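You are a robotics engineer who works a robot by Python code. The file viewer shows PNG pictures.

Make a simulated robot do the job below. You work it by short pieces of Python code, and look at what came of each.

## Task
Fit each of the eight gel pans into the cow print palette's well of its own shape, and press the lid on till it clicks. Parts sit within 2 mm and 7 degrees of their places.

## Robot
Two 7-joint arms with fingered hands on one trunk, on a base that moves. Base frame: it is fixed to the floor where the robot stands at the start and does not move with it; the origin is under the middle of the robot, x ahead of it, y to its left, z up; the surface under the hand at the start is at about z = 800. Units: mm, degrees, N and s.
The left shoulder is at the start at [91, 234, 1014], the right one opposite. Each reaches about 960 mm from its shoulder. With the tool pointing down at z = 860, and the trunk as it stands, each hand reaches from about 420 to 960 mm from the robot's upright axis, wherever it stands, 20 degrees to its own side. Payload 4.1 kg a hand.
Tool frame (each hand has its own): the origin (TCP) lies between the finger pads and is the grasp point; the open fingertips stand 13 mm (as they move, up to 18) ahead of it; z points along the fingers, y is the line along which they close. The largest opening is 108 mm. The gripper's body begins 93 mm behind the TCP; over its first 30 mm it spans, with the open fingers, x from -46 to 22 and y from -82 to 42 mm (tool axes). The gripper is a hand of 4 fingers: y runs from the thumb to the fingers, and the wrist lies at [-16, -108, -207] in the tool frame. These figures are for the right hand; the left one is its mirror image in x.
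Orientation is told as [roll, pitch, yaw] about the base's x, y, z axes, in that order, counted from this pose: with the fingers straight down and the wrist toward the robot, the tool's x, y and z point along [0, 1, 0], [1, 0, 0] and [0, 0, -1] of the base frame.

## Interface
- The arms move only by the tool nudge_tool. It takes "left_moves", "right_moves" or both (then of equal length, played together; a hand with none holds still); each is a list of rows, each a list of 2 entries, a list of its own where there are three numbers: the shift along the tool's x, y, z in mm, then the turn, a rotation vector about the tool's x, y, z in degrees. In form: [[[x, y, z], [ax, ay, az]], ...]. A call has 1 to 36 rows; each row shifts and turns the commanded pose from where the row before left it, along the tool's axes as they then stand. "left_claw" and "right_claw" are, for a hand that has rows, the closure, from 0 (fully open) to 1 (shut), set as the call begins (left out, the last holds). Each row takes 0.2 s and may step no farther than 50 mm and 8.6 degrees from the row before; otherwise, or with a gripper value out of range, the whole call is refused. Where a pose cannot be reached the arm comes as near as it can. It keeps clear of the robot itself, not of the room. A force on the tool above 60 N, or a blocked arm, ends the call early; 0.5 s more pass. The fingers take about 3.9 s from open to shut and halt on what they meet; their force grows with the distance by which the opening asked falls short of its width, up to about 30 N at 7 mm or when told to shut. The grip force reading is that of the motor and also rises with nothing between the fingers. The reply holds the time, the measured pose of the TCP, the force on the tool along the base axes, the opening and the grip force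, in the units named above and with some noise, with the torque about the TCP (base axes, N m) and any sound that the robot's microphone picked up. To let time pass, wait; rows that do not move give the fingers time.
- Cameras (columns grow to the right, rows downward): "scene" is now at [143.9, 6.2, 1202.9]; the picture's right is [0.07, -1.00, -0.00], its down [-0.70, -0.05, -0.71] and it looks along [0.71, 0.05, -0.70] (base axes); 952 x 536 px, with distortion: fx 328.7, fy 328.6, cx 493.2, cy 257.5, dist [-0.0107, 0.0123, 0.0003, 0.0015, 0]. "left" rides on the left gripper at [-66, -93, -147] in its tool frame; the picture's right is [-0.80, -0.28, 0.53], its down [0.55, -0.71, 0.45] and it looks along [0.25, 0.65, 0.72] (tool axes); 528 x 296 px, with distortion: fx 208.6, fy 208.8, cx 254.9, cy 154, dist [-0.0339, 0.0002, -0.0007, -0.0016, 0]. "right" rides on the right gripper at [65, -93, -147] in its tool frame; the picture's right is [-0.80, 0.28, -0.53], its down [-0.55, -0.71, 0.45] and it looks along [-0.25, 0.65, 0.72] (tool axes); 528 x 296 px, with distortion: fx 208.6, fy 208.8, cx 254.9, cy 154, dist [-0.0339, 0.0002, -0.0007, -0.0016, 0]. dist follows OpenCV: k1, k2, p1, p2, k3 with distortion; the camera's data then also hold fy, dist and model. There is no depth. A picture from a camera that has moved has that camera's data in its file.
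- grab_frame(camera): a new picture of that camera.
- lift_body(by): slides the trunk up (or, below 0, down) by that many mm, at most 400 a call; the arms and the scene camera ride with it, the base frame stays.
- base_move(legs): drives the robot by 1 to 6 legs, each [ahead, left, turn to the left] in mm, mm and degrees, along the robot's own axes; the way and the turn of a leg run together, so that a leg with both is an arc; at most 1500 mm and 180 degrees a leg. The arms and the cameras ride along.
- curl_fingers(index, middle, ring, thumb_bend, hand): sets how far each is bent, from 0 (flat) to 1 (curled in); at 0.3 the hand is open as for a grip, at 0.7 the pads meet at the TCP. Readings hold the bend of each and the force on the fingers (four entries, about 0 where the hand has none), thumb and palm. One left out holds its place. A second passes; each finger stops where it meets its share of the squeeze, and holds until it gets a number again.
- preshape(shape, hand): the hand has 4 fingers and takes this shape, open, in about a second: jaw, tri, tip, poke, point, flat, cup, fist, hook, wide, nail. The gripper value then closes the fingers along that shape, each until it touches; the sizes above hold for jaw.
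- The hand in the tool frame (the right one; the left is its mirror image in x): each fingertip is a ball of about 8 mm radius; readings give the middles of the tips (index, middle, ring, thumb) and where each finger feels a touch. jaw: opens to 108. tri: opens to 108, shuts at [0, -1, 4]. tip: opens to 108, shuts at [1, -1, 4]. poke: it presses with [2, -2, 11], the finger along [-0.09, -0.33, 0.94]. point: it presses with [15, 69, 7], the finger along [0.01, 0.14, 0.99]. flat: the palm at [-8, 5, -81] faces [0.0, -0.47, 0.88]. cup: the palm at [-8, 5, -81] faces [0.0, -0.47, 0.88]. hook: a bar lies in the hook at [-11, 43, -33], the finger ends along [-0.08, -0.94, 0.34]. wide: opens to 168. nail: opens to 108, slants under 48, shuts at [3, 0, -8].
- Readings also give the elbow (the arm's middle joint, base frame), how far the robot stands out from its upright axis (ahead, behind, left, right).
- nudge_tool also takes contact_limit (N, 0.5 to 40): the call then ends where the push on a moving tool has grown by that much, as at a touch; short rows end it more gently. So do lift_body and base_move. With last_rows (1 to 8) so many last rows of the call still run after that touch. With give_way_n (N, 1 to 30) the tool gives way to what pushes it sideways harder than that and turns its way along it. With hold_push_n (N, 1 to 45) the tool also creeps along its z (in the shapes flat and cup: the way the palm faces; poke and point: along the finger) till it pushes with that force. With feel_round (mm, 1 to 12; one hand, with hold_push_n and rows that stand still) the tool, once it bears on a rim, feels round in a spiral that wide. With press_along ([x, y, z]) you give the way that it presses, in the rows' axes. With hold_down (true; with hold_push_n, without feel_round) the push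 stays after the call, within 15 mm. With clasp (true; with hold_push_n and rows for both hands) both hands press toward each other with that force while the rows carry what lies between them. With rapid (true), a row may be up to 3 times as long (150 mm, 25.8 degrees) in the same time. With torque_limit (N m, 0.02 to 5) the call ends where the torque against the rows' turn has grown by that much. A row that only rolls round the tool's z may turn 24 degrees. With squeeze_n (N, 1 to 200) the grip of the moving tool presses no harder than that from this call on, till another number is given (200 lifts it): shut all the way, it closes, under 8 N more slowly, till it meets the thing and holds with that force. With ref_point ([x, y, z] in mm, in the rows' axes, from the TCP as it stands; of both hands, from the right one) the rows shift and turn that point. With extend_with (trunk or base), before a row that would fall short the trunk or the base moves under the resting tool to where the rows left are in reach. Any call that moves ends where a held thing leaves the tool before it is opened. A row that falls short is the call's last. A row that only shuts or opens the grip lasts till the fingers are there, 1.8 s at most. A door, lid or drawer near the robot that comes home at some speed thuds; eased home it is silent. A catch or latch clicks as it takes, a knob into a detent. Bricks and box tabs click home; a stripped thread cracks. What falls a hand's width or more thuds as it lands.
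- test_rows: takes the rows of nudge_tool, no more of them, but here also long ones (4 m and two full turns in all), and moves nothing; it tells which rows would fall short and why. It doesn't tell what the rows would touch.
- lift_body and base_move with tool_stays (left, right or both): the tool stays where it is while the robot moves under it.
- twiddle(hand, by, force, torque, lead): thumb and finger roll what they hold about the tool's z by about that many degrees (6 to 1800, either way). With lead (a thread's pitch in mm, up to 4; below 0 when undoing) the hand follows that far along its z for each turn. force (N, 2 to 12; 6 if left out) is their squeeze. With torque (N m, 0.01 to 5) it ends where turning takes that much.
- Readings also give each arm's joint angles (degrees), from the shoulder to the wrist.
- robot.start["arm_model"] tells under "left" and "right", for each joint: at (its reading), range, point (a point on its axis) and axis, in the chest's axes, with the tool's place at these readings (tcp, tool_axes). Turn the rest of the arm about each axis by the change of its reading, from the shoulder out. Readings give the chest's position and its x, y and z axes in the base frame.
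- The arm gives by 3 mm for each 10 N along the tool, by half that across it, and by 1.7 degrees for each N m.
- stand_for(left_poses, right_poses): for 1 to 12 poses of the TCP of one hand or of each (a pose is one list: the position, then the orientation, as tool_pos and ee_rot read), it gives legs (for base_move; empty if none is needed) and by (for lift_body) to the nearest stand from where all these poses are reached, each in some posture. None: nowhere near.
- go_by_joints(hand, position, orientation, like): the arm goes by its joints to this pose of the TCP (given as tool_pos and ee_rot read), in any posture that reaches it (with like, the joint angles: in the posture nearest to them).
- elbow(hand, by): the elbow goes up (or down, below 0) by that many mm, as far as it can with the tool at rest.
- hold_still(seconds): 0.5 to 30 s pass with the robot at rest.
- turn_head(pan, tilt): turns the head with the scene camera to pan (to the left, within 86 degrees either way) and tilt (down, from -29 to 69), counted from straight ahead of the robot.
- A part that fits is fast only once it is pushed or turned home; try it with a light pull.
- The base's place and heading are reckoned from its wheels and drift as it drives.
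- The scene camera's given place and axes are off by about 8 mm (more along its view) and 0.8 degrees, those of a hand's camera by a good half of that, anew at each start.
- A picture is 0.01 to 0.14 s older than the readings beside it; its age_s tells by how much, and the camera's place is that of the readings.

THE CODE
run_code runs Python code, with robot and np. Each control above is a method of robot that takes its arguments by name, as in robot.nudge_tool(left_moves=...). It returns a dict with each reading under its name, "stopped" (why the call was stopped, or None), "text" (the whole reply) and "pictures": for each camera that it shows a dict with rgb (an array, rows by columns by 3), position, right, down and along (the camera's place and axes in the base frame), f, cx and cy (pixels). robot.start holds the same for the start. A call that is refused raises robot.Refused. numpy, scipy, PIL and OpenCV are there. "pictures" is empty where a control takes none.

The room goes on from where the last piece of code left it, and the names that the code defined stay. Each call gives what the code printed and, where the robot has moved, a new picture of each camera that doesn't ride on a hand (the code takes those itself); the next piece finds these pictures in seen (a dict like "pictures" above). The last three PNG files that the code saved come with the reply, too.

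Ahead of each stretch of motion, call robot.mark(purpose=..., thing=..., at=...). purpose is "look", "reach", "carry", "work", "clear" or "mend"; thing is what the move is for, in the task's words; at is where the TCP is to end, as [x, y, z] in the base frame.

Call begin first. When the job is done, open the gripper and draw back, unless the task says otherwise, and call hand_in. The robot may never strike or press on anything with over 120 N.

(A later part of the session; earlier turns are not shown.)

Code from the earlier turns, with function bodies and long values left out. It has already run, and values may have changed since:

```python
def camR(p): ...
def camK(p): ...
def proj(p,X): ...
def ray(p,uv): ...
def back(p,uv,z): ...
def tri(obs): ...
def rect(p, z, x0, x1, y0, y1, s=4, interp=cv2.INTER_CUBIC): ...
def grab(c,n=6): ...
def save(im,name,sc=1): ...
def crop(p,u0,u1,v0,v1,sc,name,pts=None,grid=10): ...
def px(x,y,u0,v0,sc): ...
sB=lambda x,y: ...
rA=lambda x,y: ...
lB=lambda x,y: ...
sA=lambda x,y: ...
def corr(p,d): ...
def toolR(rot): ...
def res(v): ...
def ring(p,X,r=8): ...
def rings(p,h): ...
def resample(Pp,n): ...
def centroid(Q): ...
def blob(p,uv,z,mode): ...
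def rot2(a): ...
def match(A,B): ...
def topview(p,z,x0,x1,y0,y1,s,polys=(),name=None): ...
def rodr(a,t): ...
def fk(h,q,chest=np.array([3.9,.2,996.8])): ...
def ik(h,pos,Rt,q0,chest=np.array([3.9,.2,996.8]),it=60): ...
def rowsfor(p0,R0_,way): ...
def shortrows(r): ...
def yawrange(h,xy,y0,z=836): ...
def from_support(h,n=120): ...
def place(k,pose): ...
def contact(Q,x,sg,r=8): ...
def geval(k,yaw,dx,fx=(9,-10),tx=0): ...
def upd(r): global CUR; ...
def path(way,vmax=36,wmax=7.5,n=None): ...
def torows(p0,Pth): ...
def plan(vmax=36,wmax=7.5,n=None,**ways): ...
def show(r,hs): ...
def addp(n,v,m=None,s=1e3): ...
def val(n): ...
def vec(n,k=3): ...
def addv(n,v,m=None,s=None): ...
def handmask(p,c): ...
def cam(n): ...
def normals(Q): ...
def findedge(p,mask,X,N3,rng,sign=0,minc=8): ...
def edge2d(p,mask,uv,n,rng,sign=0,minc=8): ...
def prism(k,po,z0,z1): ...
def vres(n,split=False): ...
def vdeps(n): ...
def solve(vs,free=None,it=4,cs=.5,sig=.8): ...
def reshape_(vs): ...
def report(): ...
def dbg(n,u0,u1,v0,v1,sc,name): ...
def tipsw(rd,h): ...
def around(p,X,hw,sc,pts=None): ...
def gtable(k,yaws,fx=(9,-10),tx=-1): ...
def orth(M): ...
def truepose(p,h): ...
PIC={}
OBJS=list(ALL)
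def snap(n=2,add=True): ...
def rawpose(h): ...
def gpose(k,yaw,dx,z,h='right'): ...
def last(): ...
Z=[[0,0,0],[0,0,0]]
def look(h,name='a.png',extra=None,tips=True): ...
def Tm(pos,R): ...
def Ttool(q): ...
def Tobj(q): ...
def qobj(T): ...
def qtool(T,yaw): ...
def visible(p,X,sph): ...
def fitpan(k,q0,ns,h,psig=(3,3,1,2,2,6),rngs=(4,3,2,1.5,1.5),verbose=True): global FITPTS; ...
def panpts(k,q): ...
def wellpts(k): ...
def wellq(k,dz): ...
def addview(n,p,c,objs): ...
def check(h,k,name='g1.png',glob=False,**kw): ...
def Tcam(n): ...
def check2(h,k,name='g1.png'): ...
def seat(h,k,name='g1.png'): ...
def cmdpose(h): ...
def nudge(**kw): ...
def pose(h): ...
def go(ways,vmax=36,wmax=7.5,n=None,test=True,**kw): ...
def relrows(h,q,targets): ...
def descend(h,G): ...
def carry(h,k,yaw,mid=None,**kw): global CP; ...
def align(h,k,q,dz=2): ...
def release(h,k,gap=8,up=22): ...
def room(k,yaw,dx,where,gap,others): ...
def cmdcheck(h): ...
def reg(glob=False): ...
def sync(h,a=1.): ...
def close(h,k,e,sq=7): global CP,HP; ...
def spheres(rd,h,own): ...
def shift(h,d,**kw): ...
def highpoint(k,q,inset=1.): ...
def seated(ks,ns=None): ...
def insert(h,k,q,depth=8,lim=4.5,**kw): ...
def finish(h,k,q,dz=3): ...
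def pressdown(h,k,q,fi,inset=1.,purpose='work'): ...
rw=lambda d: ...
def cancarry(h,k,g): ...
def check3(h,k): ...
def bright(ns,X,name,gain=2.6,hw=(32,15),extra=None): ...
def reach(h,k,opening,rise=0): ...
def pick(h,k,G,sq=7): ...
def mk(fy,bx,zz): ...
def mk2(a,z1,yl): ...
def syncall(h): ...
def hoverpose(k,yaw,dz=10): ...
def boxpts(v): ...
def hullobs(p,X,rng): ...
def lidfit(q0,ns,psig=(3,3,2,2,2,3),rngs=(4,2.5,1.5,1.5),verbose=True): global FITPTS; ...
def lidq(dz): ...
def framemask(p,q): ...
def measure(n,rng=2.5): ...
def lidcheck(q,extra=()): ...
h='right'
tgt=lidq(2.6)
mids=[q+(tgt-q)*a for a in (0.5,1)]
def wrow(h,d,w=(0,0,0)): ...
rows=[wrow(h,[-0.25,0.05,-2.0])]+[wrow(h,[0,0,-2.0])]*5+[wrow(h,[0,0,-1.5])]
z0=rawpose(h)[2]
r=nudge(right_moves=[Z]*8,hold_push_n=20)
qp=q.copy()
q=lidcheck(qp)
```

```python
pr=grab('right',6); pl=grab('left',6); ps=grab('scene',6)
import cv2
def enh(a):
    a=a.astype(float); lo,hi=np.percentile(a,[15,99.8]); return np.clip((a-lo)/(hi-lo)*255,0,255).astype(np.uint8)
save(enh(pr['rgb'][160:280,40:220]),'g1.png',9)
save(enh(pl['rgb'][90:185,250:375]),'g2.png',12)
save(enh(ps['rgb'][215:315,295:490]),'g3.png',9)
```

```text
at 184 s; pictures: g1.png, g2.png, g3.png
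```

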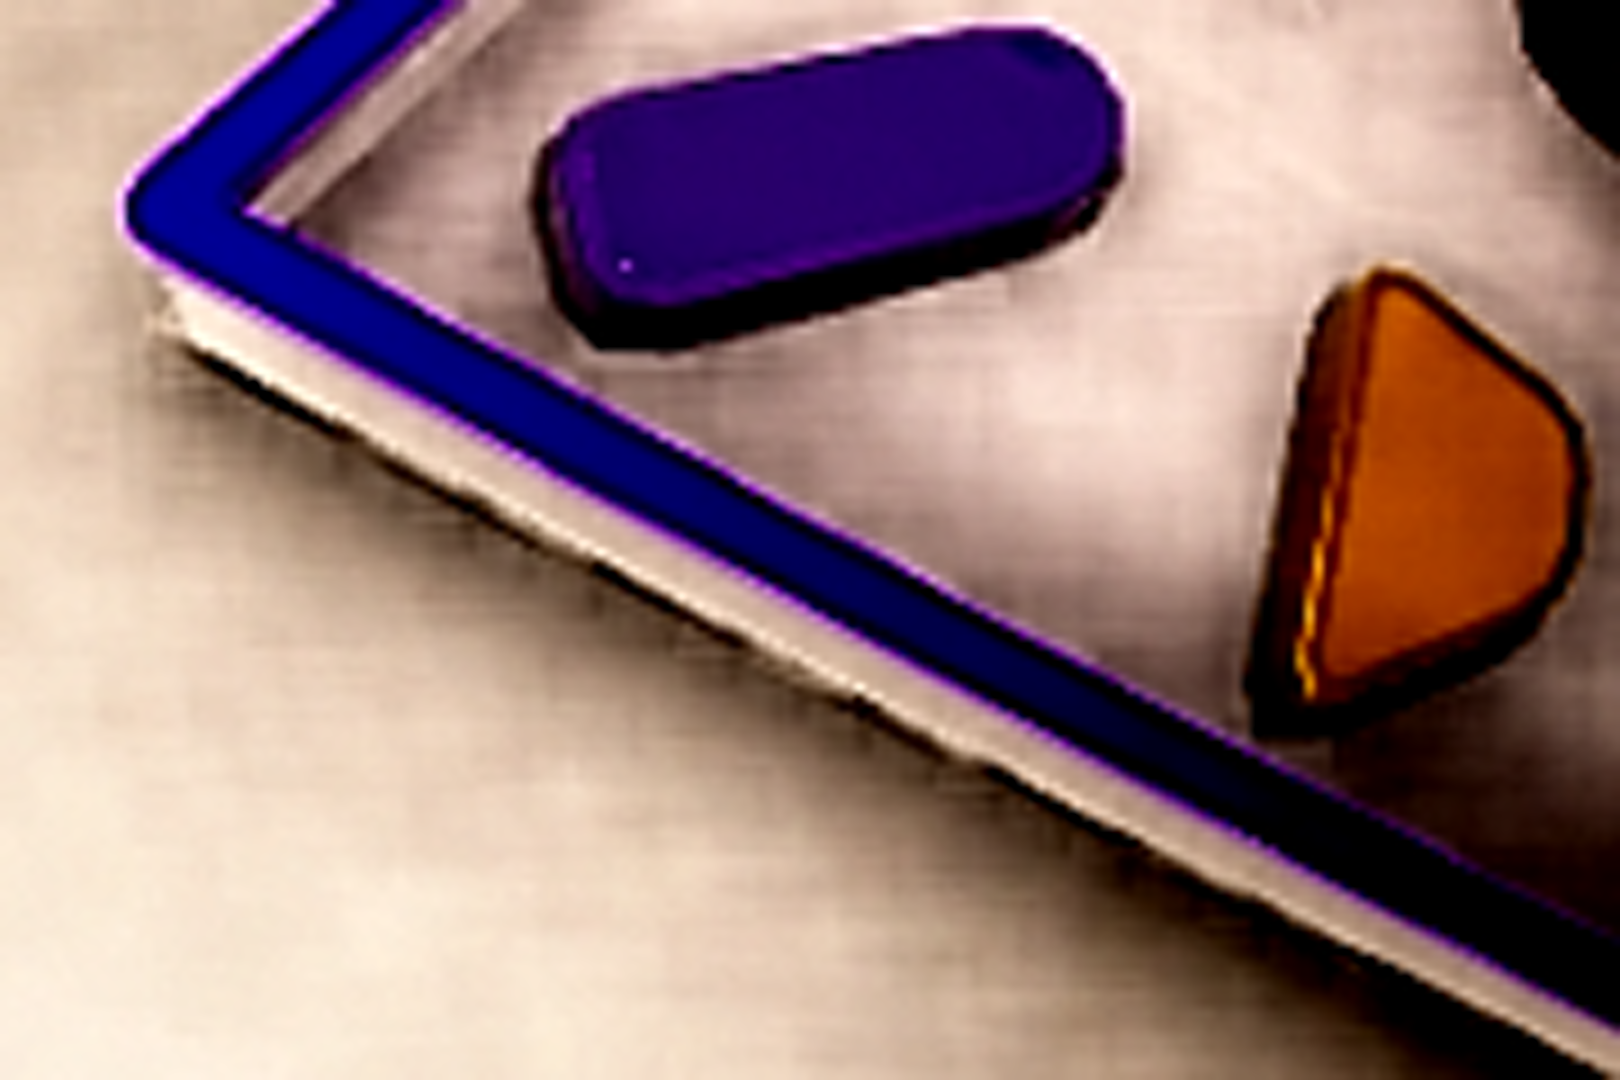

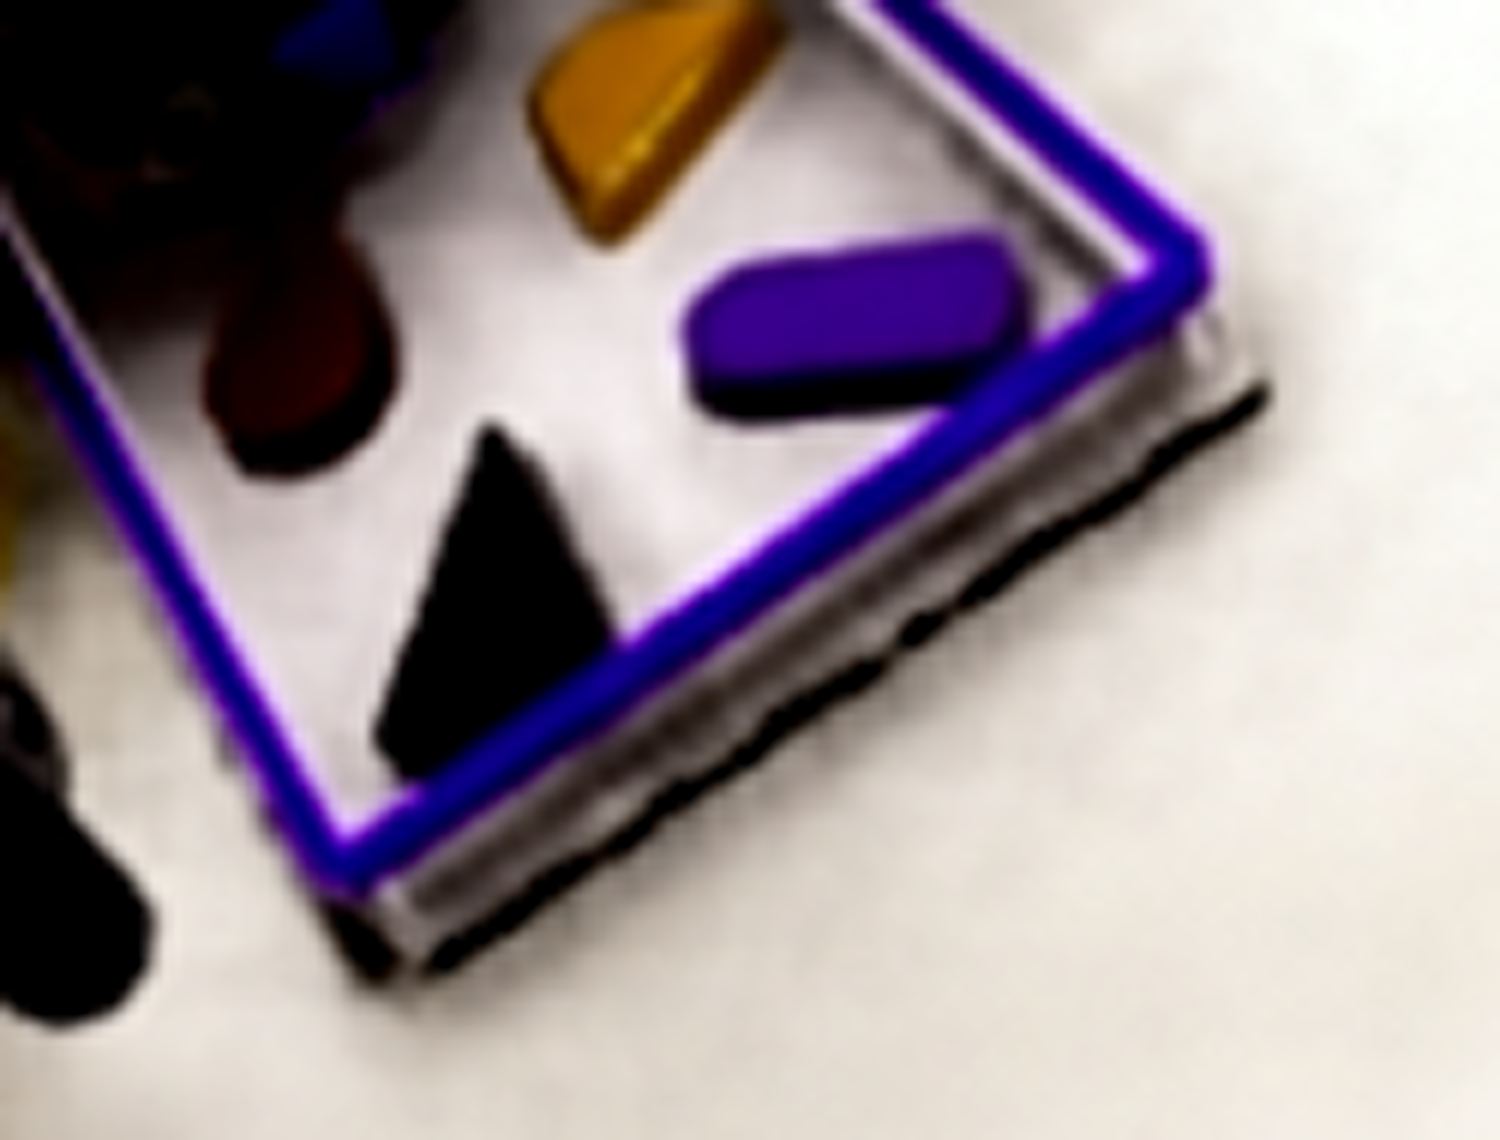

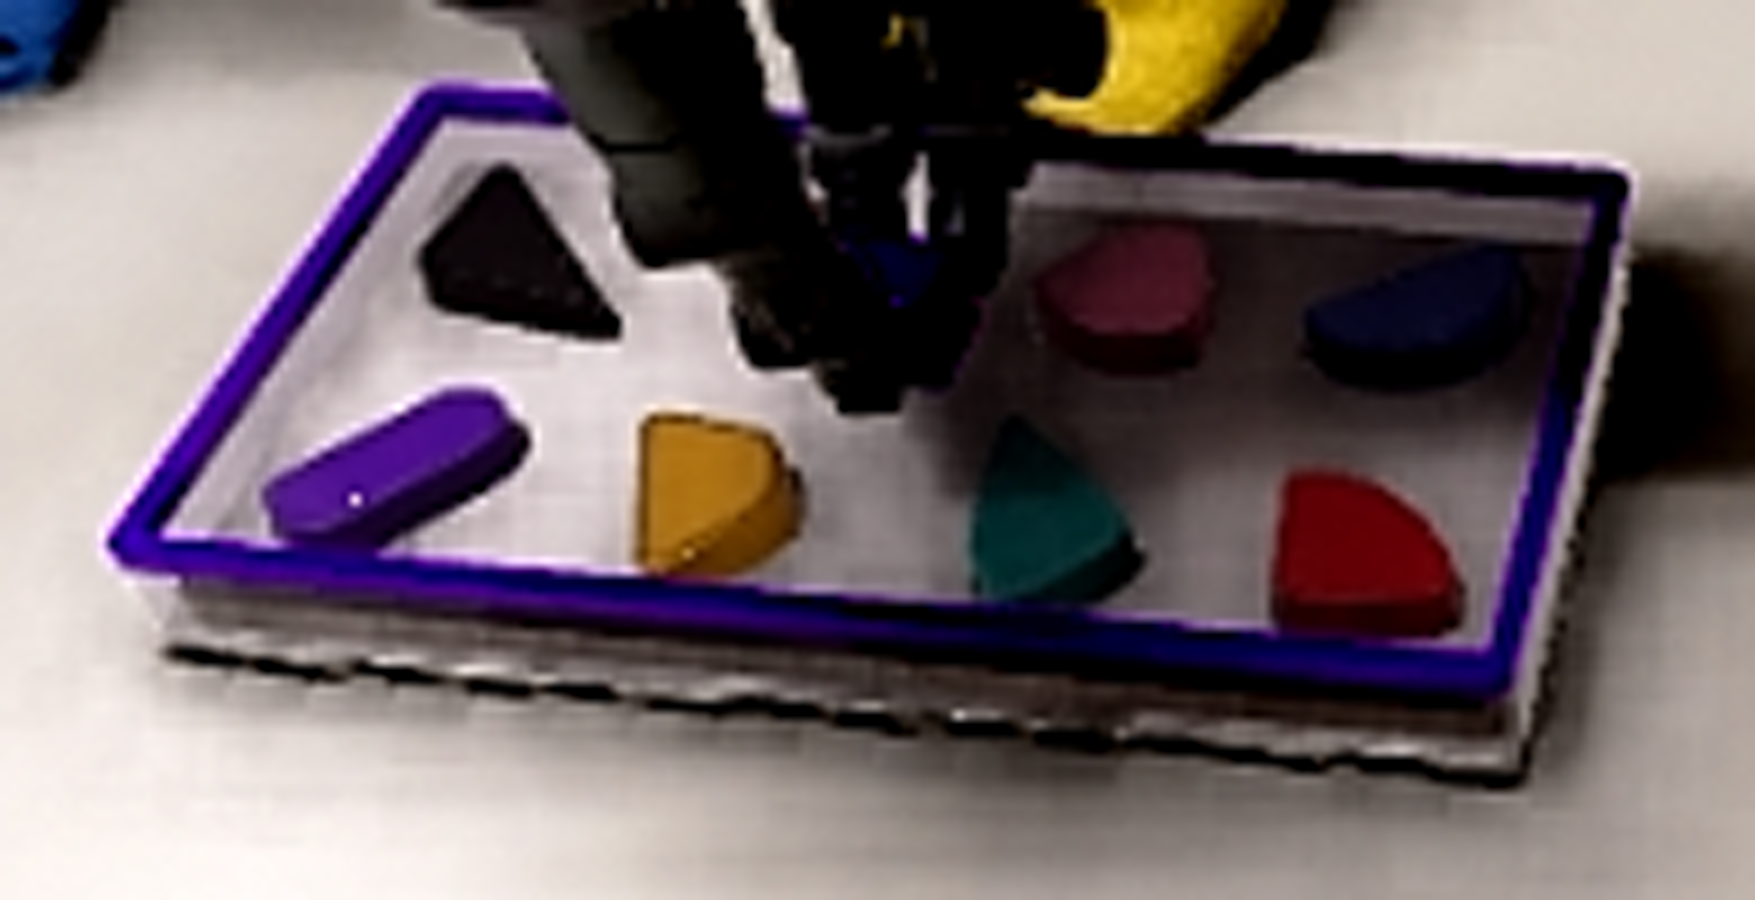

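```python
D=[v for k,v in globals().items() if isinstance(v,dict) and 'zd' in v]
for d in D[:1]:
    print({k:round(float(val(k)),2) for k in d if k[0] in 'zh' or k.startswith('lid') or k.startswith('base') or k.startswith('deck')})
```

```text
{'zero': 0.0, 'zb': 810.32, 'zd': 815.62, 'hp': 14.93, 'hl': 21.87, 'hl2': 17.36, 'lid0': 691.73, 'lid1': -145.25, 'lid2': -3.18, 'lidx': 61.73, 'lidy': 119.55, 'lidxi': 57.35, 'lidyi': 115.6, 'deck0': 507.24, 'deck1': 190.37, 'deck2': -2.44, 'deckx': 58.01, 'decky': 115.85, 'basex': 62.07, 'basey': 119.33, 'zl': -8.01, 'zi': 8.46}
at 184 s; pictures: none, as the robot has not moved
```

```python
robot.mark(purpose='work',thing='lid',at=[509.3,192.0,848.0])
qhome=q.copy()
rows=[wrow(h,[0,-0.1,2.0])]*4+[Z]*3
r=nudge(right_moves=rows)
print(r.get('right_mean force'), r.get('heard'))
snap(); q=lidcheck(qhome)
```

```text
t 185.6 stopped None {'left_mean force': [0.15, -0.15, 0.1], 'right_mean force': [2.37, -0.02, 1.06], 'right_touch': [[8.8, 9.0, 3.7], [-9.9, 8.1, 3.8], None, [-0.6, -10.5, 3.4]], "right joints allow a turn about the tool's z of": [60.0, -70.0]}
  right tool_pos=[509.0, 191.9, 846.5] ee_rot=[-1.6, -0.6, -1.7] wrist_force=[2.2, -0.3, 1.0] moment=[-0.02, -0.02, 0.05] gripper_width=16.2 grasp_force=13.3 finger forces=[6.7, 8.3, 0.0, 0.1, 12.4, 0.1] fingertips=[[8.4, 13.1, 4.2], [-10.2, 13.7, 4.0], [-27.3, -5.2, -70.6], [0.2, -17.2, 3.4]] joint angles=[109.8, 13.2, -80.0, 88.3, -109.3, 88.9, -80.1]
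  read-cmd {'right': [0.2, 1.5, -6.7, 0.1, 0.0, 0.1]}
[2.37, -0.02, 1.06] None
view 72 true {'left': array([590.27, 394.81, 925.47,   0.07,   0.  , -94.79]), 'right': array([509.14, 192.06, 847.26,  -1.67,  -0.61,  -1.71])}
lid [507.2  190.51 809.48  -0.01  -0.07  -2.52] sd [0.07 0.07 0.1  0.06 0.08 0.05] {'S72': (238, 0.14), 'R72': (247, 0.16), 'L72': (317, 0.18)}
[('S72', [-0.0, 0.1, -0.1, -0.0, 0.0, -0.0], 412, 0.07), ('R72', [-0.1, 0.4, 1.8, -0.0, -0.1, -0.0], 273, 0.13), ('L72', [-0.5, -0.7, 1.1, -0.0, 0.0, -0.0], 231, 0.11)]
TP [509.8 191.5 845.6  -1.6  -0.5  -1.7] lid - deck [-0.04  0.14 -6.14 -0.01 -0.07 -0.09]
at 186 s; pictures: scene
```

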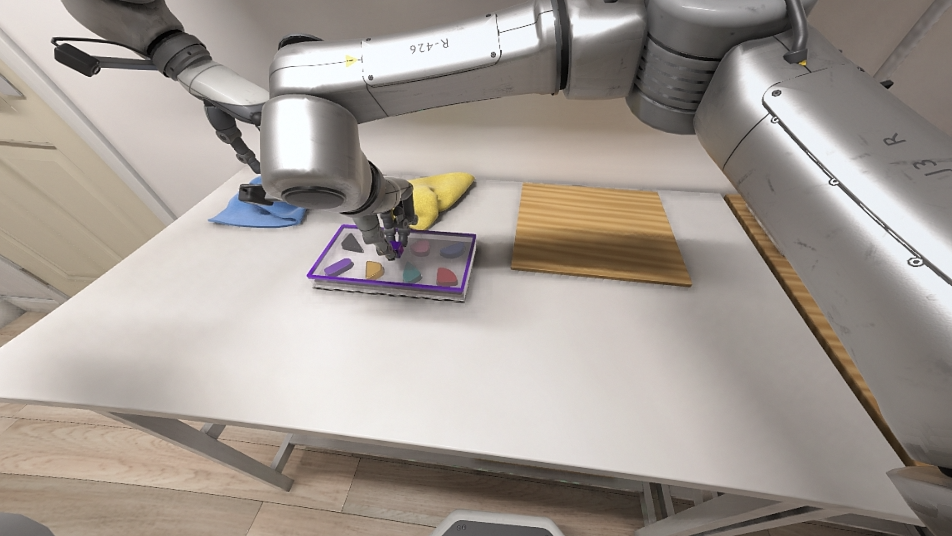

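```python
syncall(h)
rows=[wrow(h,[0.3,0,1.25])]*2+[Z]*3
r=nudge(right_moves=rows)
print(r.get('right_mean force'), r.get('heard'))
snap(); q=lidcheck(qhome)
```

```text
t 186.8 stopped None {'left_mean force': [-0.03, -0.21, -0.06], 'right_mean force': [0.84, -0.42, -2.94], 'right_touch': [[9.4, 7.9, 3.8], [-8.8, 7.6, 3.6], None, [0.1, -12.0, 3.3]], "right joints allow a turn about the tool's z of": [60.0, -70.0]}
  right tool_pos=[509.3, 191.8, 846.8] ee_rot=[-1.6, -0.6, -1.7] wrist_force=[0.8, -0.2, -2.0] moment=[-0.02, -0.02, 0.03] gripper_width=16.0 grasp_force=13.7 finger forces=[5.4, 7.8, 0.0, 0.1, 12.8, 0.0] fingertips=[[8.4, 13.1, 4.2], [-9.9, 13.5, 4.4], [-27.3, -5.2, -70.6], [0.2, -17.2, 3.4]] joint angles=[109.8, 13.3, -80.0, 88.3, -109.2, 88.9, -80.2]
  read-cmd {'right': [-0.3, -0.1, -2.2, 0.0, 0.0, 0.0]}
[0.84, -0.42, -2.94] None
view 73 true {'left': array([590.26, 394.81, 925.36,   0.06,   0.  , -94.79]), 'right': array([509.38, 191.98, 847.63,  -1.68,  -0.53,  -1.74])}
lid [507.16 190.48 809.51  -0.04  -0.07  -2.54] sd [0.07 0.07 0.1  0.06 0.08 0.05] {'S73': (238, 0.14), 'R73': (246, 0.15), 'L73': (318, 0.18)}
[('S73', [-0.0, 0.1, -0.1, -0.0, 0.0, -0.0], 407, 0.07), ('R73', [-0.1, 0.5, 1.8, -0.0, -0.1, -0.0], 274, 0.11), ('L73', [-0.5, -0.6, 1.0, -0.0, -0.0, -0.0], 226, 0.09)]
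TP [510.  191.4 845.9  -1.6  -0.5  -1.7] lid - deck [-0.08  0.11 -6.1  -0.04 -0.07 -0.11]
at 187 s; pictures: scene
```

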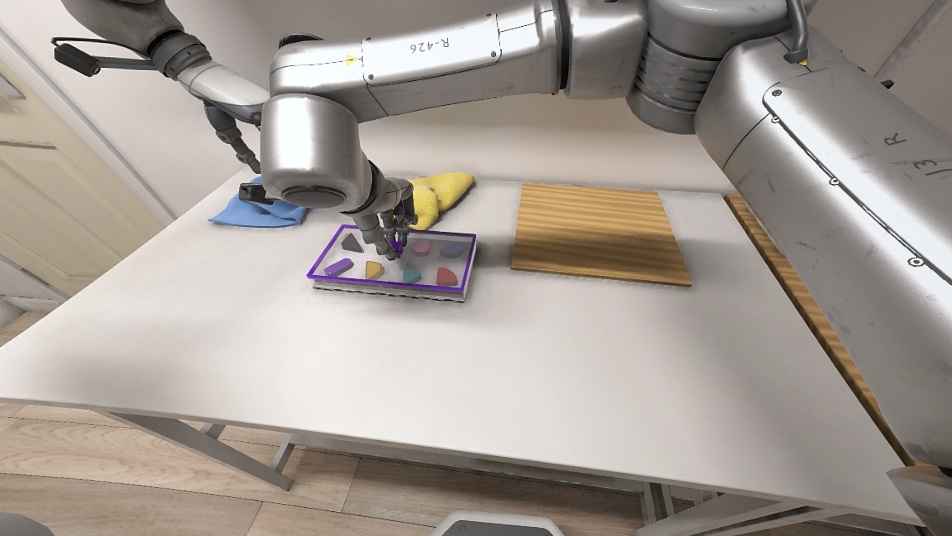

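```python
robot.mark(purpose='clear',thing='lid',at=[510,20,960])
r=nudge(right_moves=[Z],right_claw=0.58)
print(r.get('heard'))
assert r['right_gripper_width']>30
syncall(h)
p=pose(h)
r=go({h:[[p[0],p[1]-2,895,-1,0,-2],[510,130,945,0,0,-2],[510,20,960,0,0,-2]]})
```

```text
t 188.3 stopped None {'left_mean force': [0.0, 0.02, 0.12], 'right_mean force': [0.02, -0.03, -0.8], "right joints allow a turn about the tool's z of": [60.0, -70.0]}
  right tool_pos=[509.1, 192.3, 846.4] ee_rot=[-1.6, -0.6, -1.7] wrist_force=[0.5, -0.3, 0.7] moment=[0.0, 0.01, -0.01] gripper_width=45.0 grasp_force=0.1 finger forces=[0.0, 0.1, 0.0, 0.0, 0.0, 0.0] fingertips=[[9.9, 30.3, 4.3], [-9.6, 31.3, 3.1], [-27.1, -8.0, -60.2], [-2.7, -31.6, 3.5]] joint angles=[109.8, 13.3, -79.9, 88.2, -109.2, 88.9, -80.2]
  read-cmd {'right': [-0.5, 0.4, -2.6, 0.0, 0.0, 0.0]}
None
t 190.5 stopped None {"right joints allow a turn about the tool's z of": [310.0, -70.0]}
  right tool_pos=[509.4, 18.3, 961.5] ee_rot=[0.1, -0.3, -1.6] wrist_force=[-0.3, 0.1, -0.4] moment=[0.02, -0.02, -0.01] gripper_width=45.3 grasp_force=0.1 finger forces=[0.0, 0.1, 0.0, 0.0, 0.0, 0.1] fingertips=[[9.9, 30.3, 4.3], [-9.6, 31.3, 3.1], [-27.1, -8.0, -60.2], [-2.7, -31.6, 3.5]] joint angles=[110.6, 43.4, -72.2, 109.4, -100.1, 91.6, -88.5]
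  read-cmd {'right': [0.3, -2.1, 0.7, 0.1, -0.2, 0.4]}
at 191 s; pictures: scene
```

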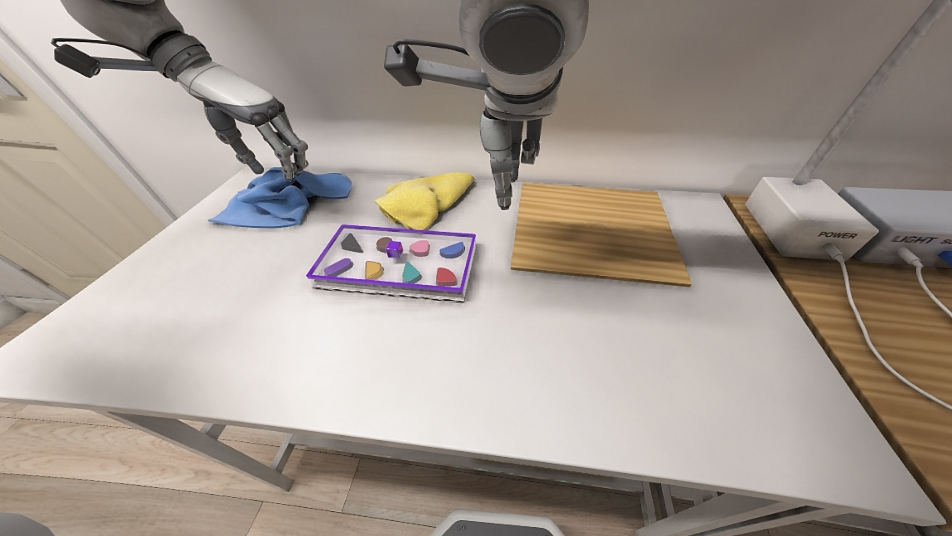

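```python
snap(4); q=lidcheck(qhome)
print(OBJS)
save(PIC['right']['rgb'],'g1.png',3)
save(np.clip(PIC['scene']['rgb'][215:315,295:490],0,255).astype(np.uint8),'g2.png',8)
s0=robot.start['pictures']['scene']['rgb']
save(np.vstack([s0,np.clip(PIC['scene']['rgb'],0,255).astype(np.uint8)]),'g3.png',1)
```

```text
view 74 true {'left': array([590.05, 394.69, 925.37,   0.05,  -0.01, -94.78]), 'right': array([510.19,  19.87, 963.05,   0.13,  -0.3 ,  -1.64])}
lid [507.1  190.42 809.43  -0.05  -0.21  -2.5 ] sd [0.05 0.07 0.08 0.05 0.09 0.04] {'S74': (359, 0.13), 'R74': (286, 0.15), 'L74': (433, 0.19)}
[('S74', [-0.1, 0.0, -0.0, -0.0, -0.0, -0.0], 465, 0.06), ('R74', [-0.6, 0.7, 0.8, 0.0, -0.1, -0.0], 352, 0.14), ('L74', [-0.5, -0.6, 1.0, -0.0, 0.0, -0.0], 378, 0.06)]
TP [510.1  19.9 961.7   0.2  -0.3  -1.6] lid - deck [-0.14  0.06 -6.19 -0.05 -0.21 -0.06]
['deck', 'Ipink', 'Iblue', 'Iteal', 'Ired', 'Iyellow', 'Ibrown', 'Iblack', 'Ipurple']
at 191 s; pictures: g1.png, g2.png, g3.png
```

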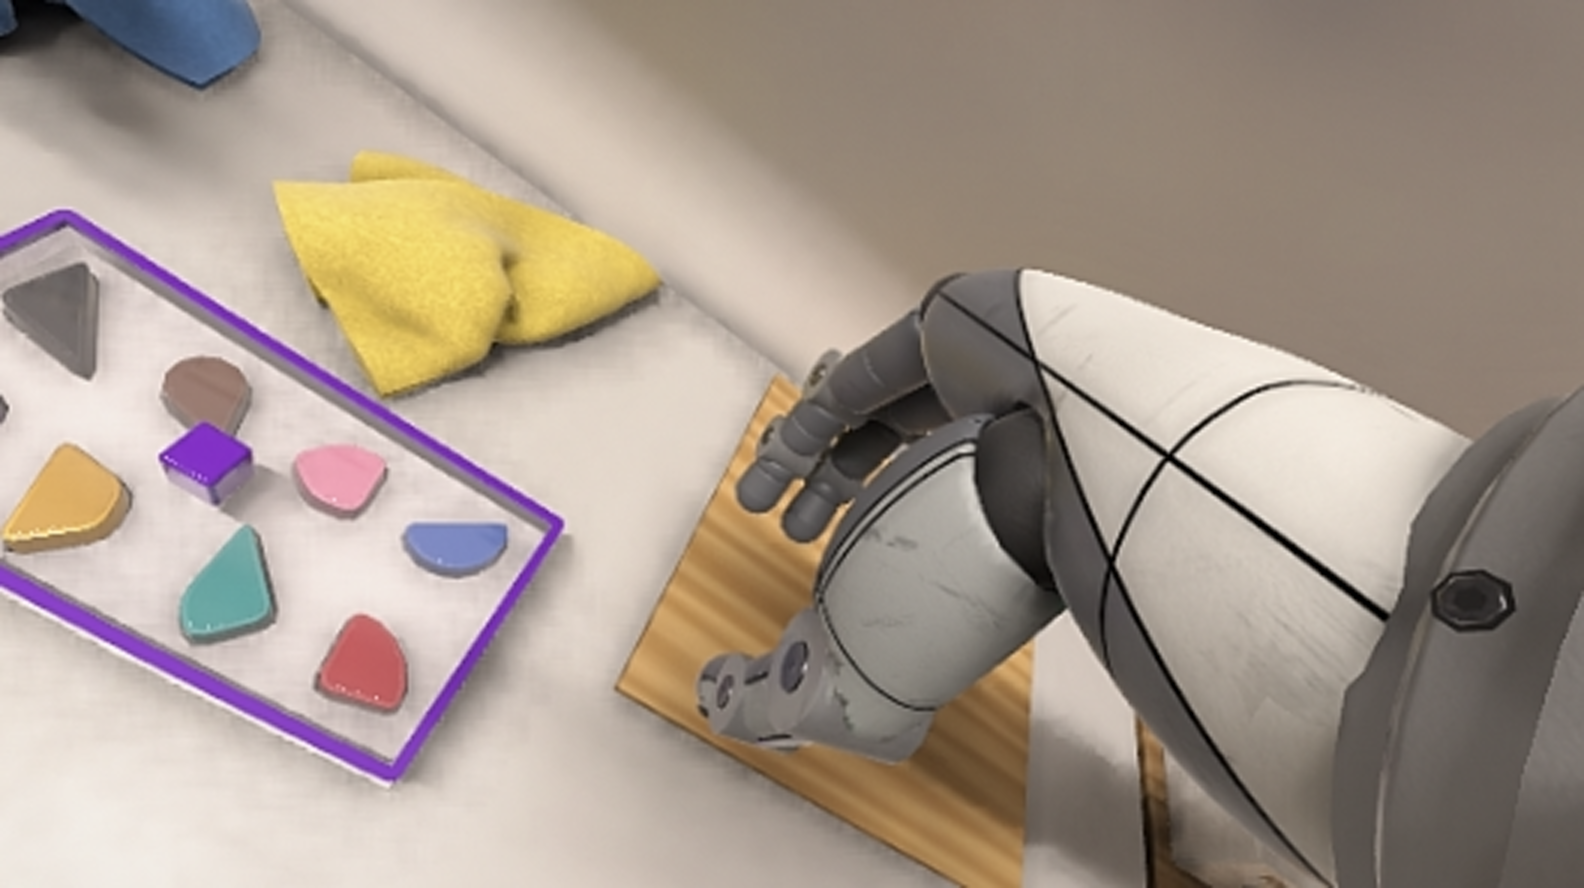

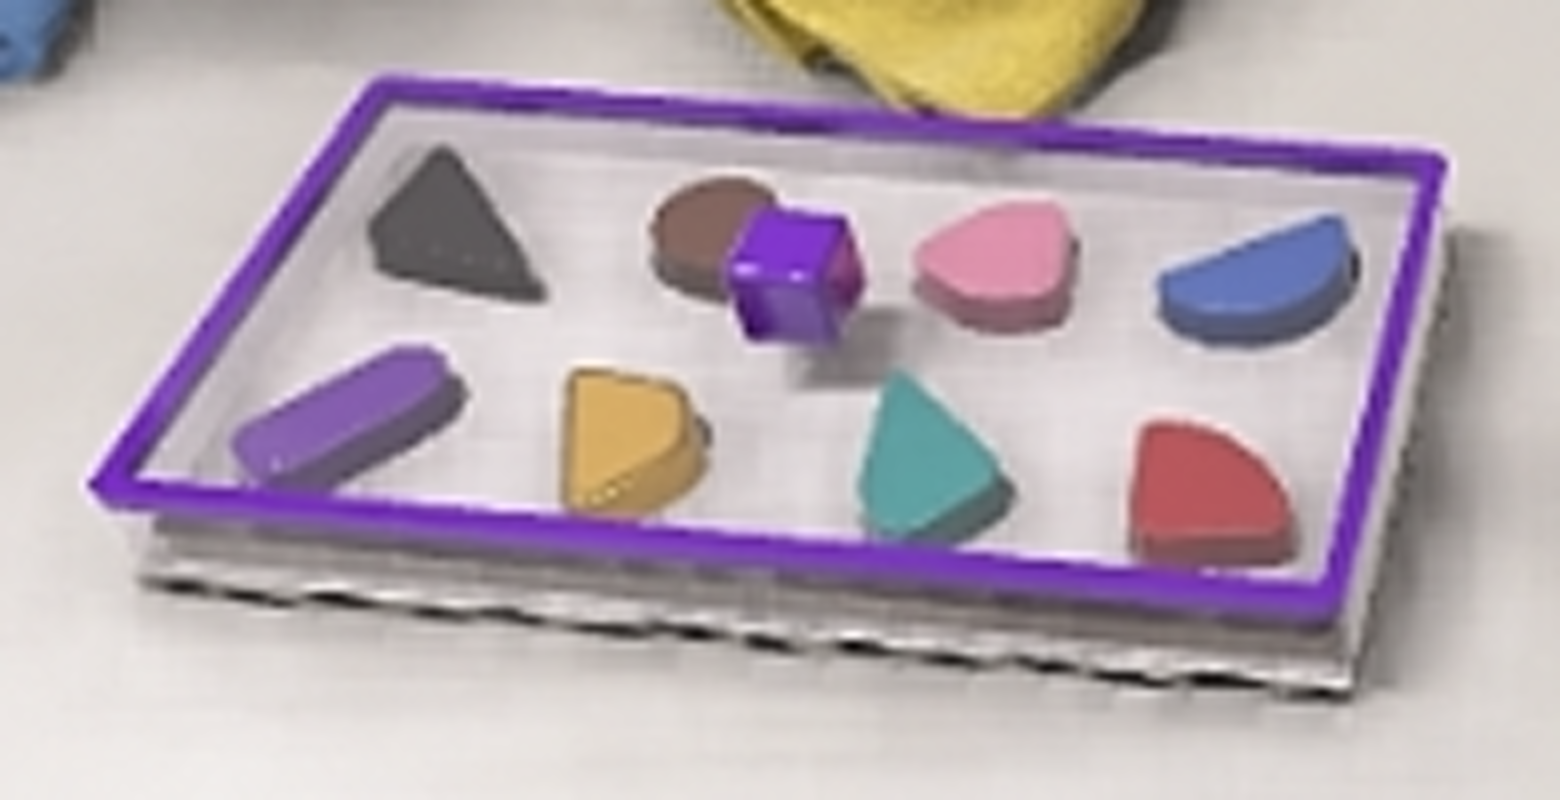

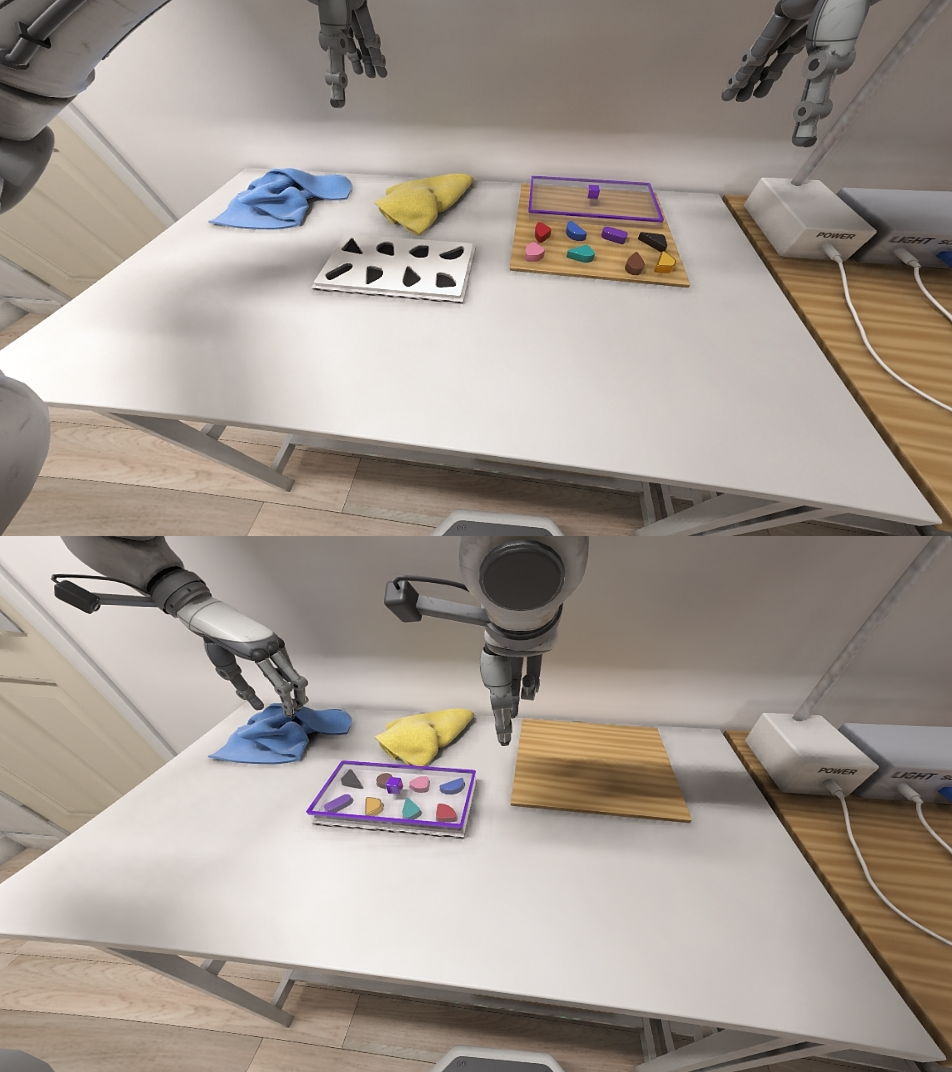

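```python
seated(['pink','blue','teal','red','yellow','brown','black','purple'])
```

```text
seated pink [ 0.33 -0.2  -6.11 -0.73  0.21  0.96] {'S74': 50, 'R74': 51, 'L74': 55}
seated blue [-0.    0.19 -6.41 -0.81  0.67 -0.16] {'S74': 56, 'R74': 58, 'L74': 50}
seated teal [ 0.28  0.14 -6.41 -0.93 -0.59 -0.31] {'S74': 77, 'R74': 55, 'L74': 67}
seated red [ 0.17 -0.17 -6.3   0.19  1.6   0.64] {'S74': 77, 'R74': 80, 'L74': 75}
seated yellow [ 0.57  0.14 -5.75 -1.86  2.33  0.76] {'S74': 75, 'R74': 63, 'L74': 70}
seated brown [ 0.11 -0.19 -6.21  0.15  0.34 -0.08] {'S74': 50, 'R74': 51, 'L74': 52}
seated black [ 0.09  0.39 -6.26  1.86  0.63  0.42] {'S74': 79, 'R74': 29, 'L74': 52}
seated purple [-0.15 -0.08 -6.45  0.63 -0.74  0.21] {'S74': 58, 'R74': 0, 'L74': 59}
at 191 s; pictures: none, as the robot has not moved
```

Request:
hand_in()

```text
Handed in.
```

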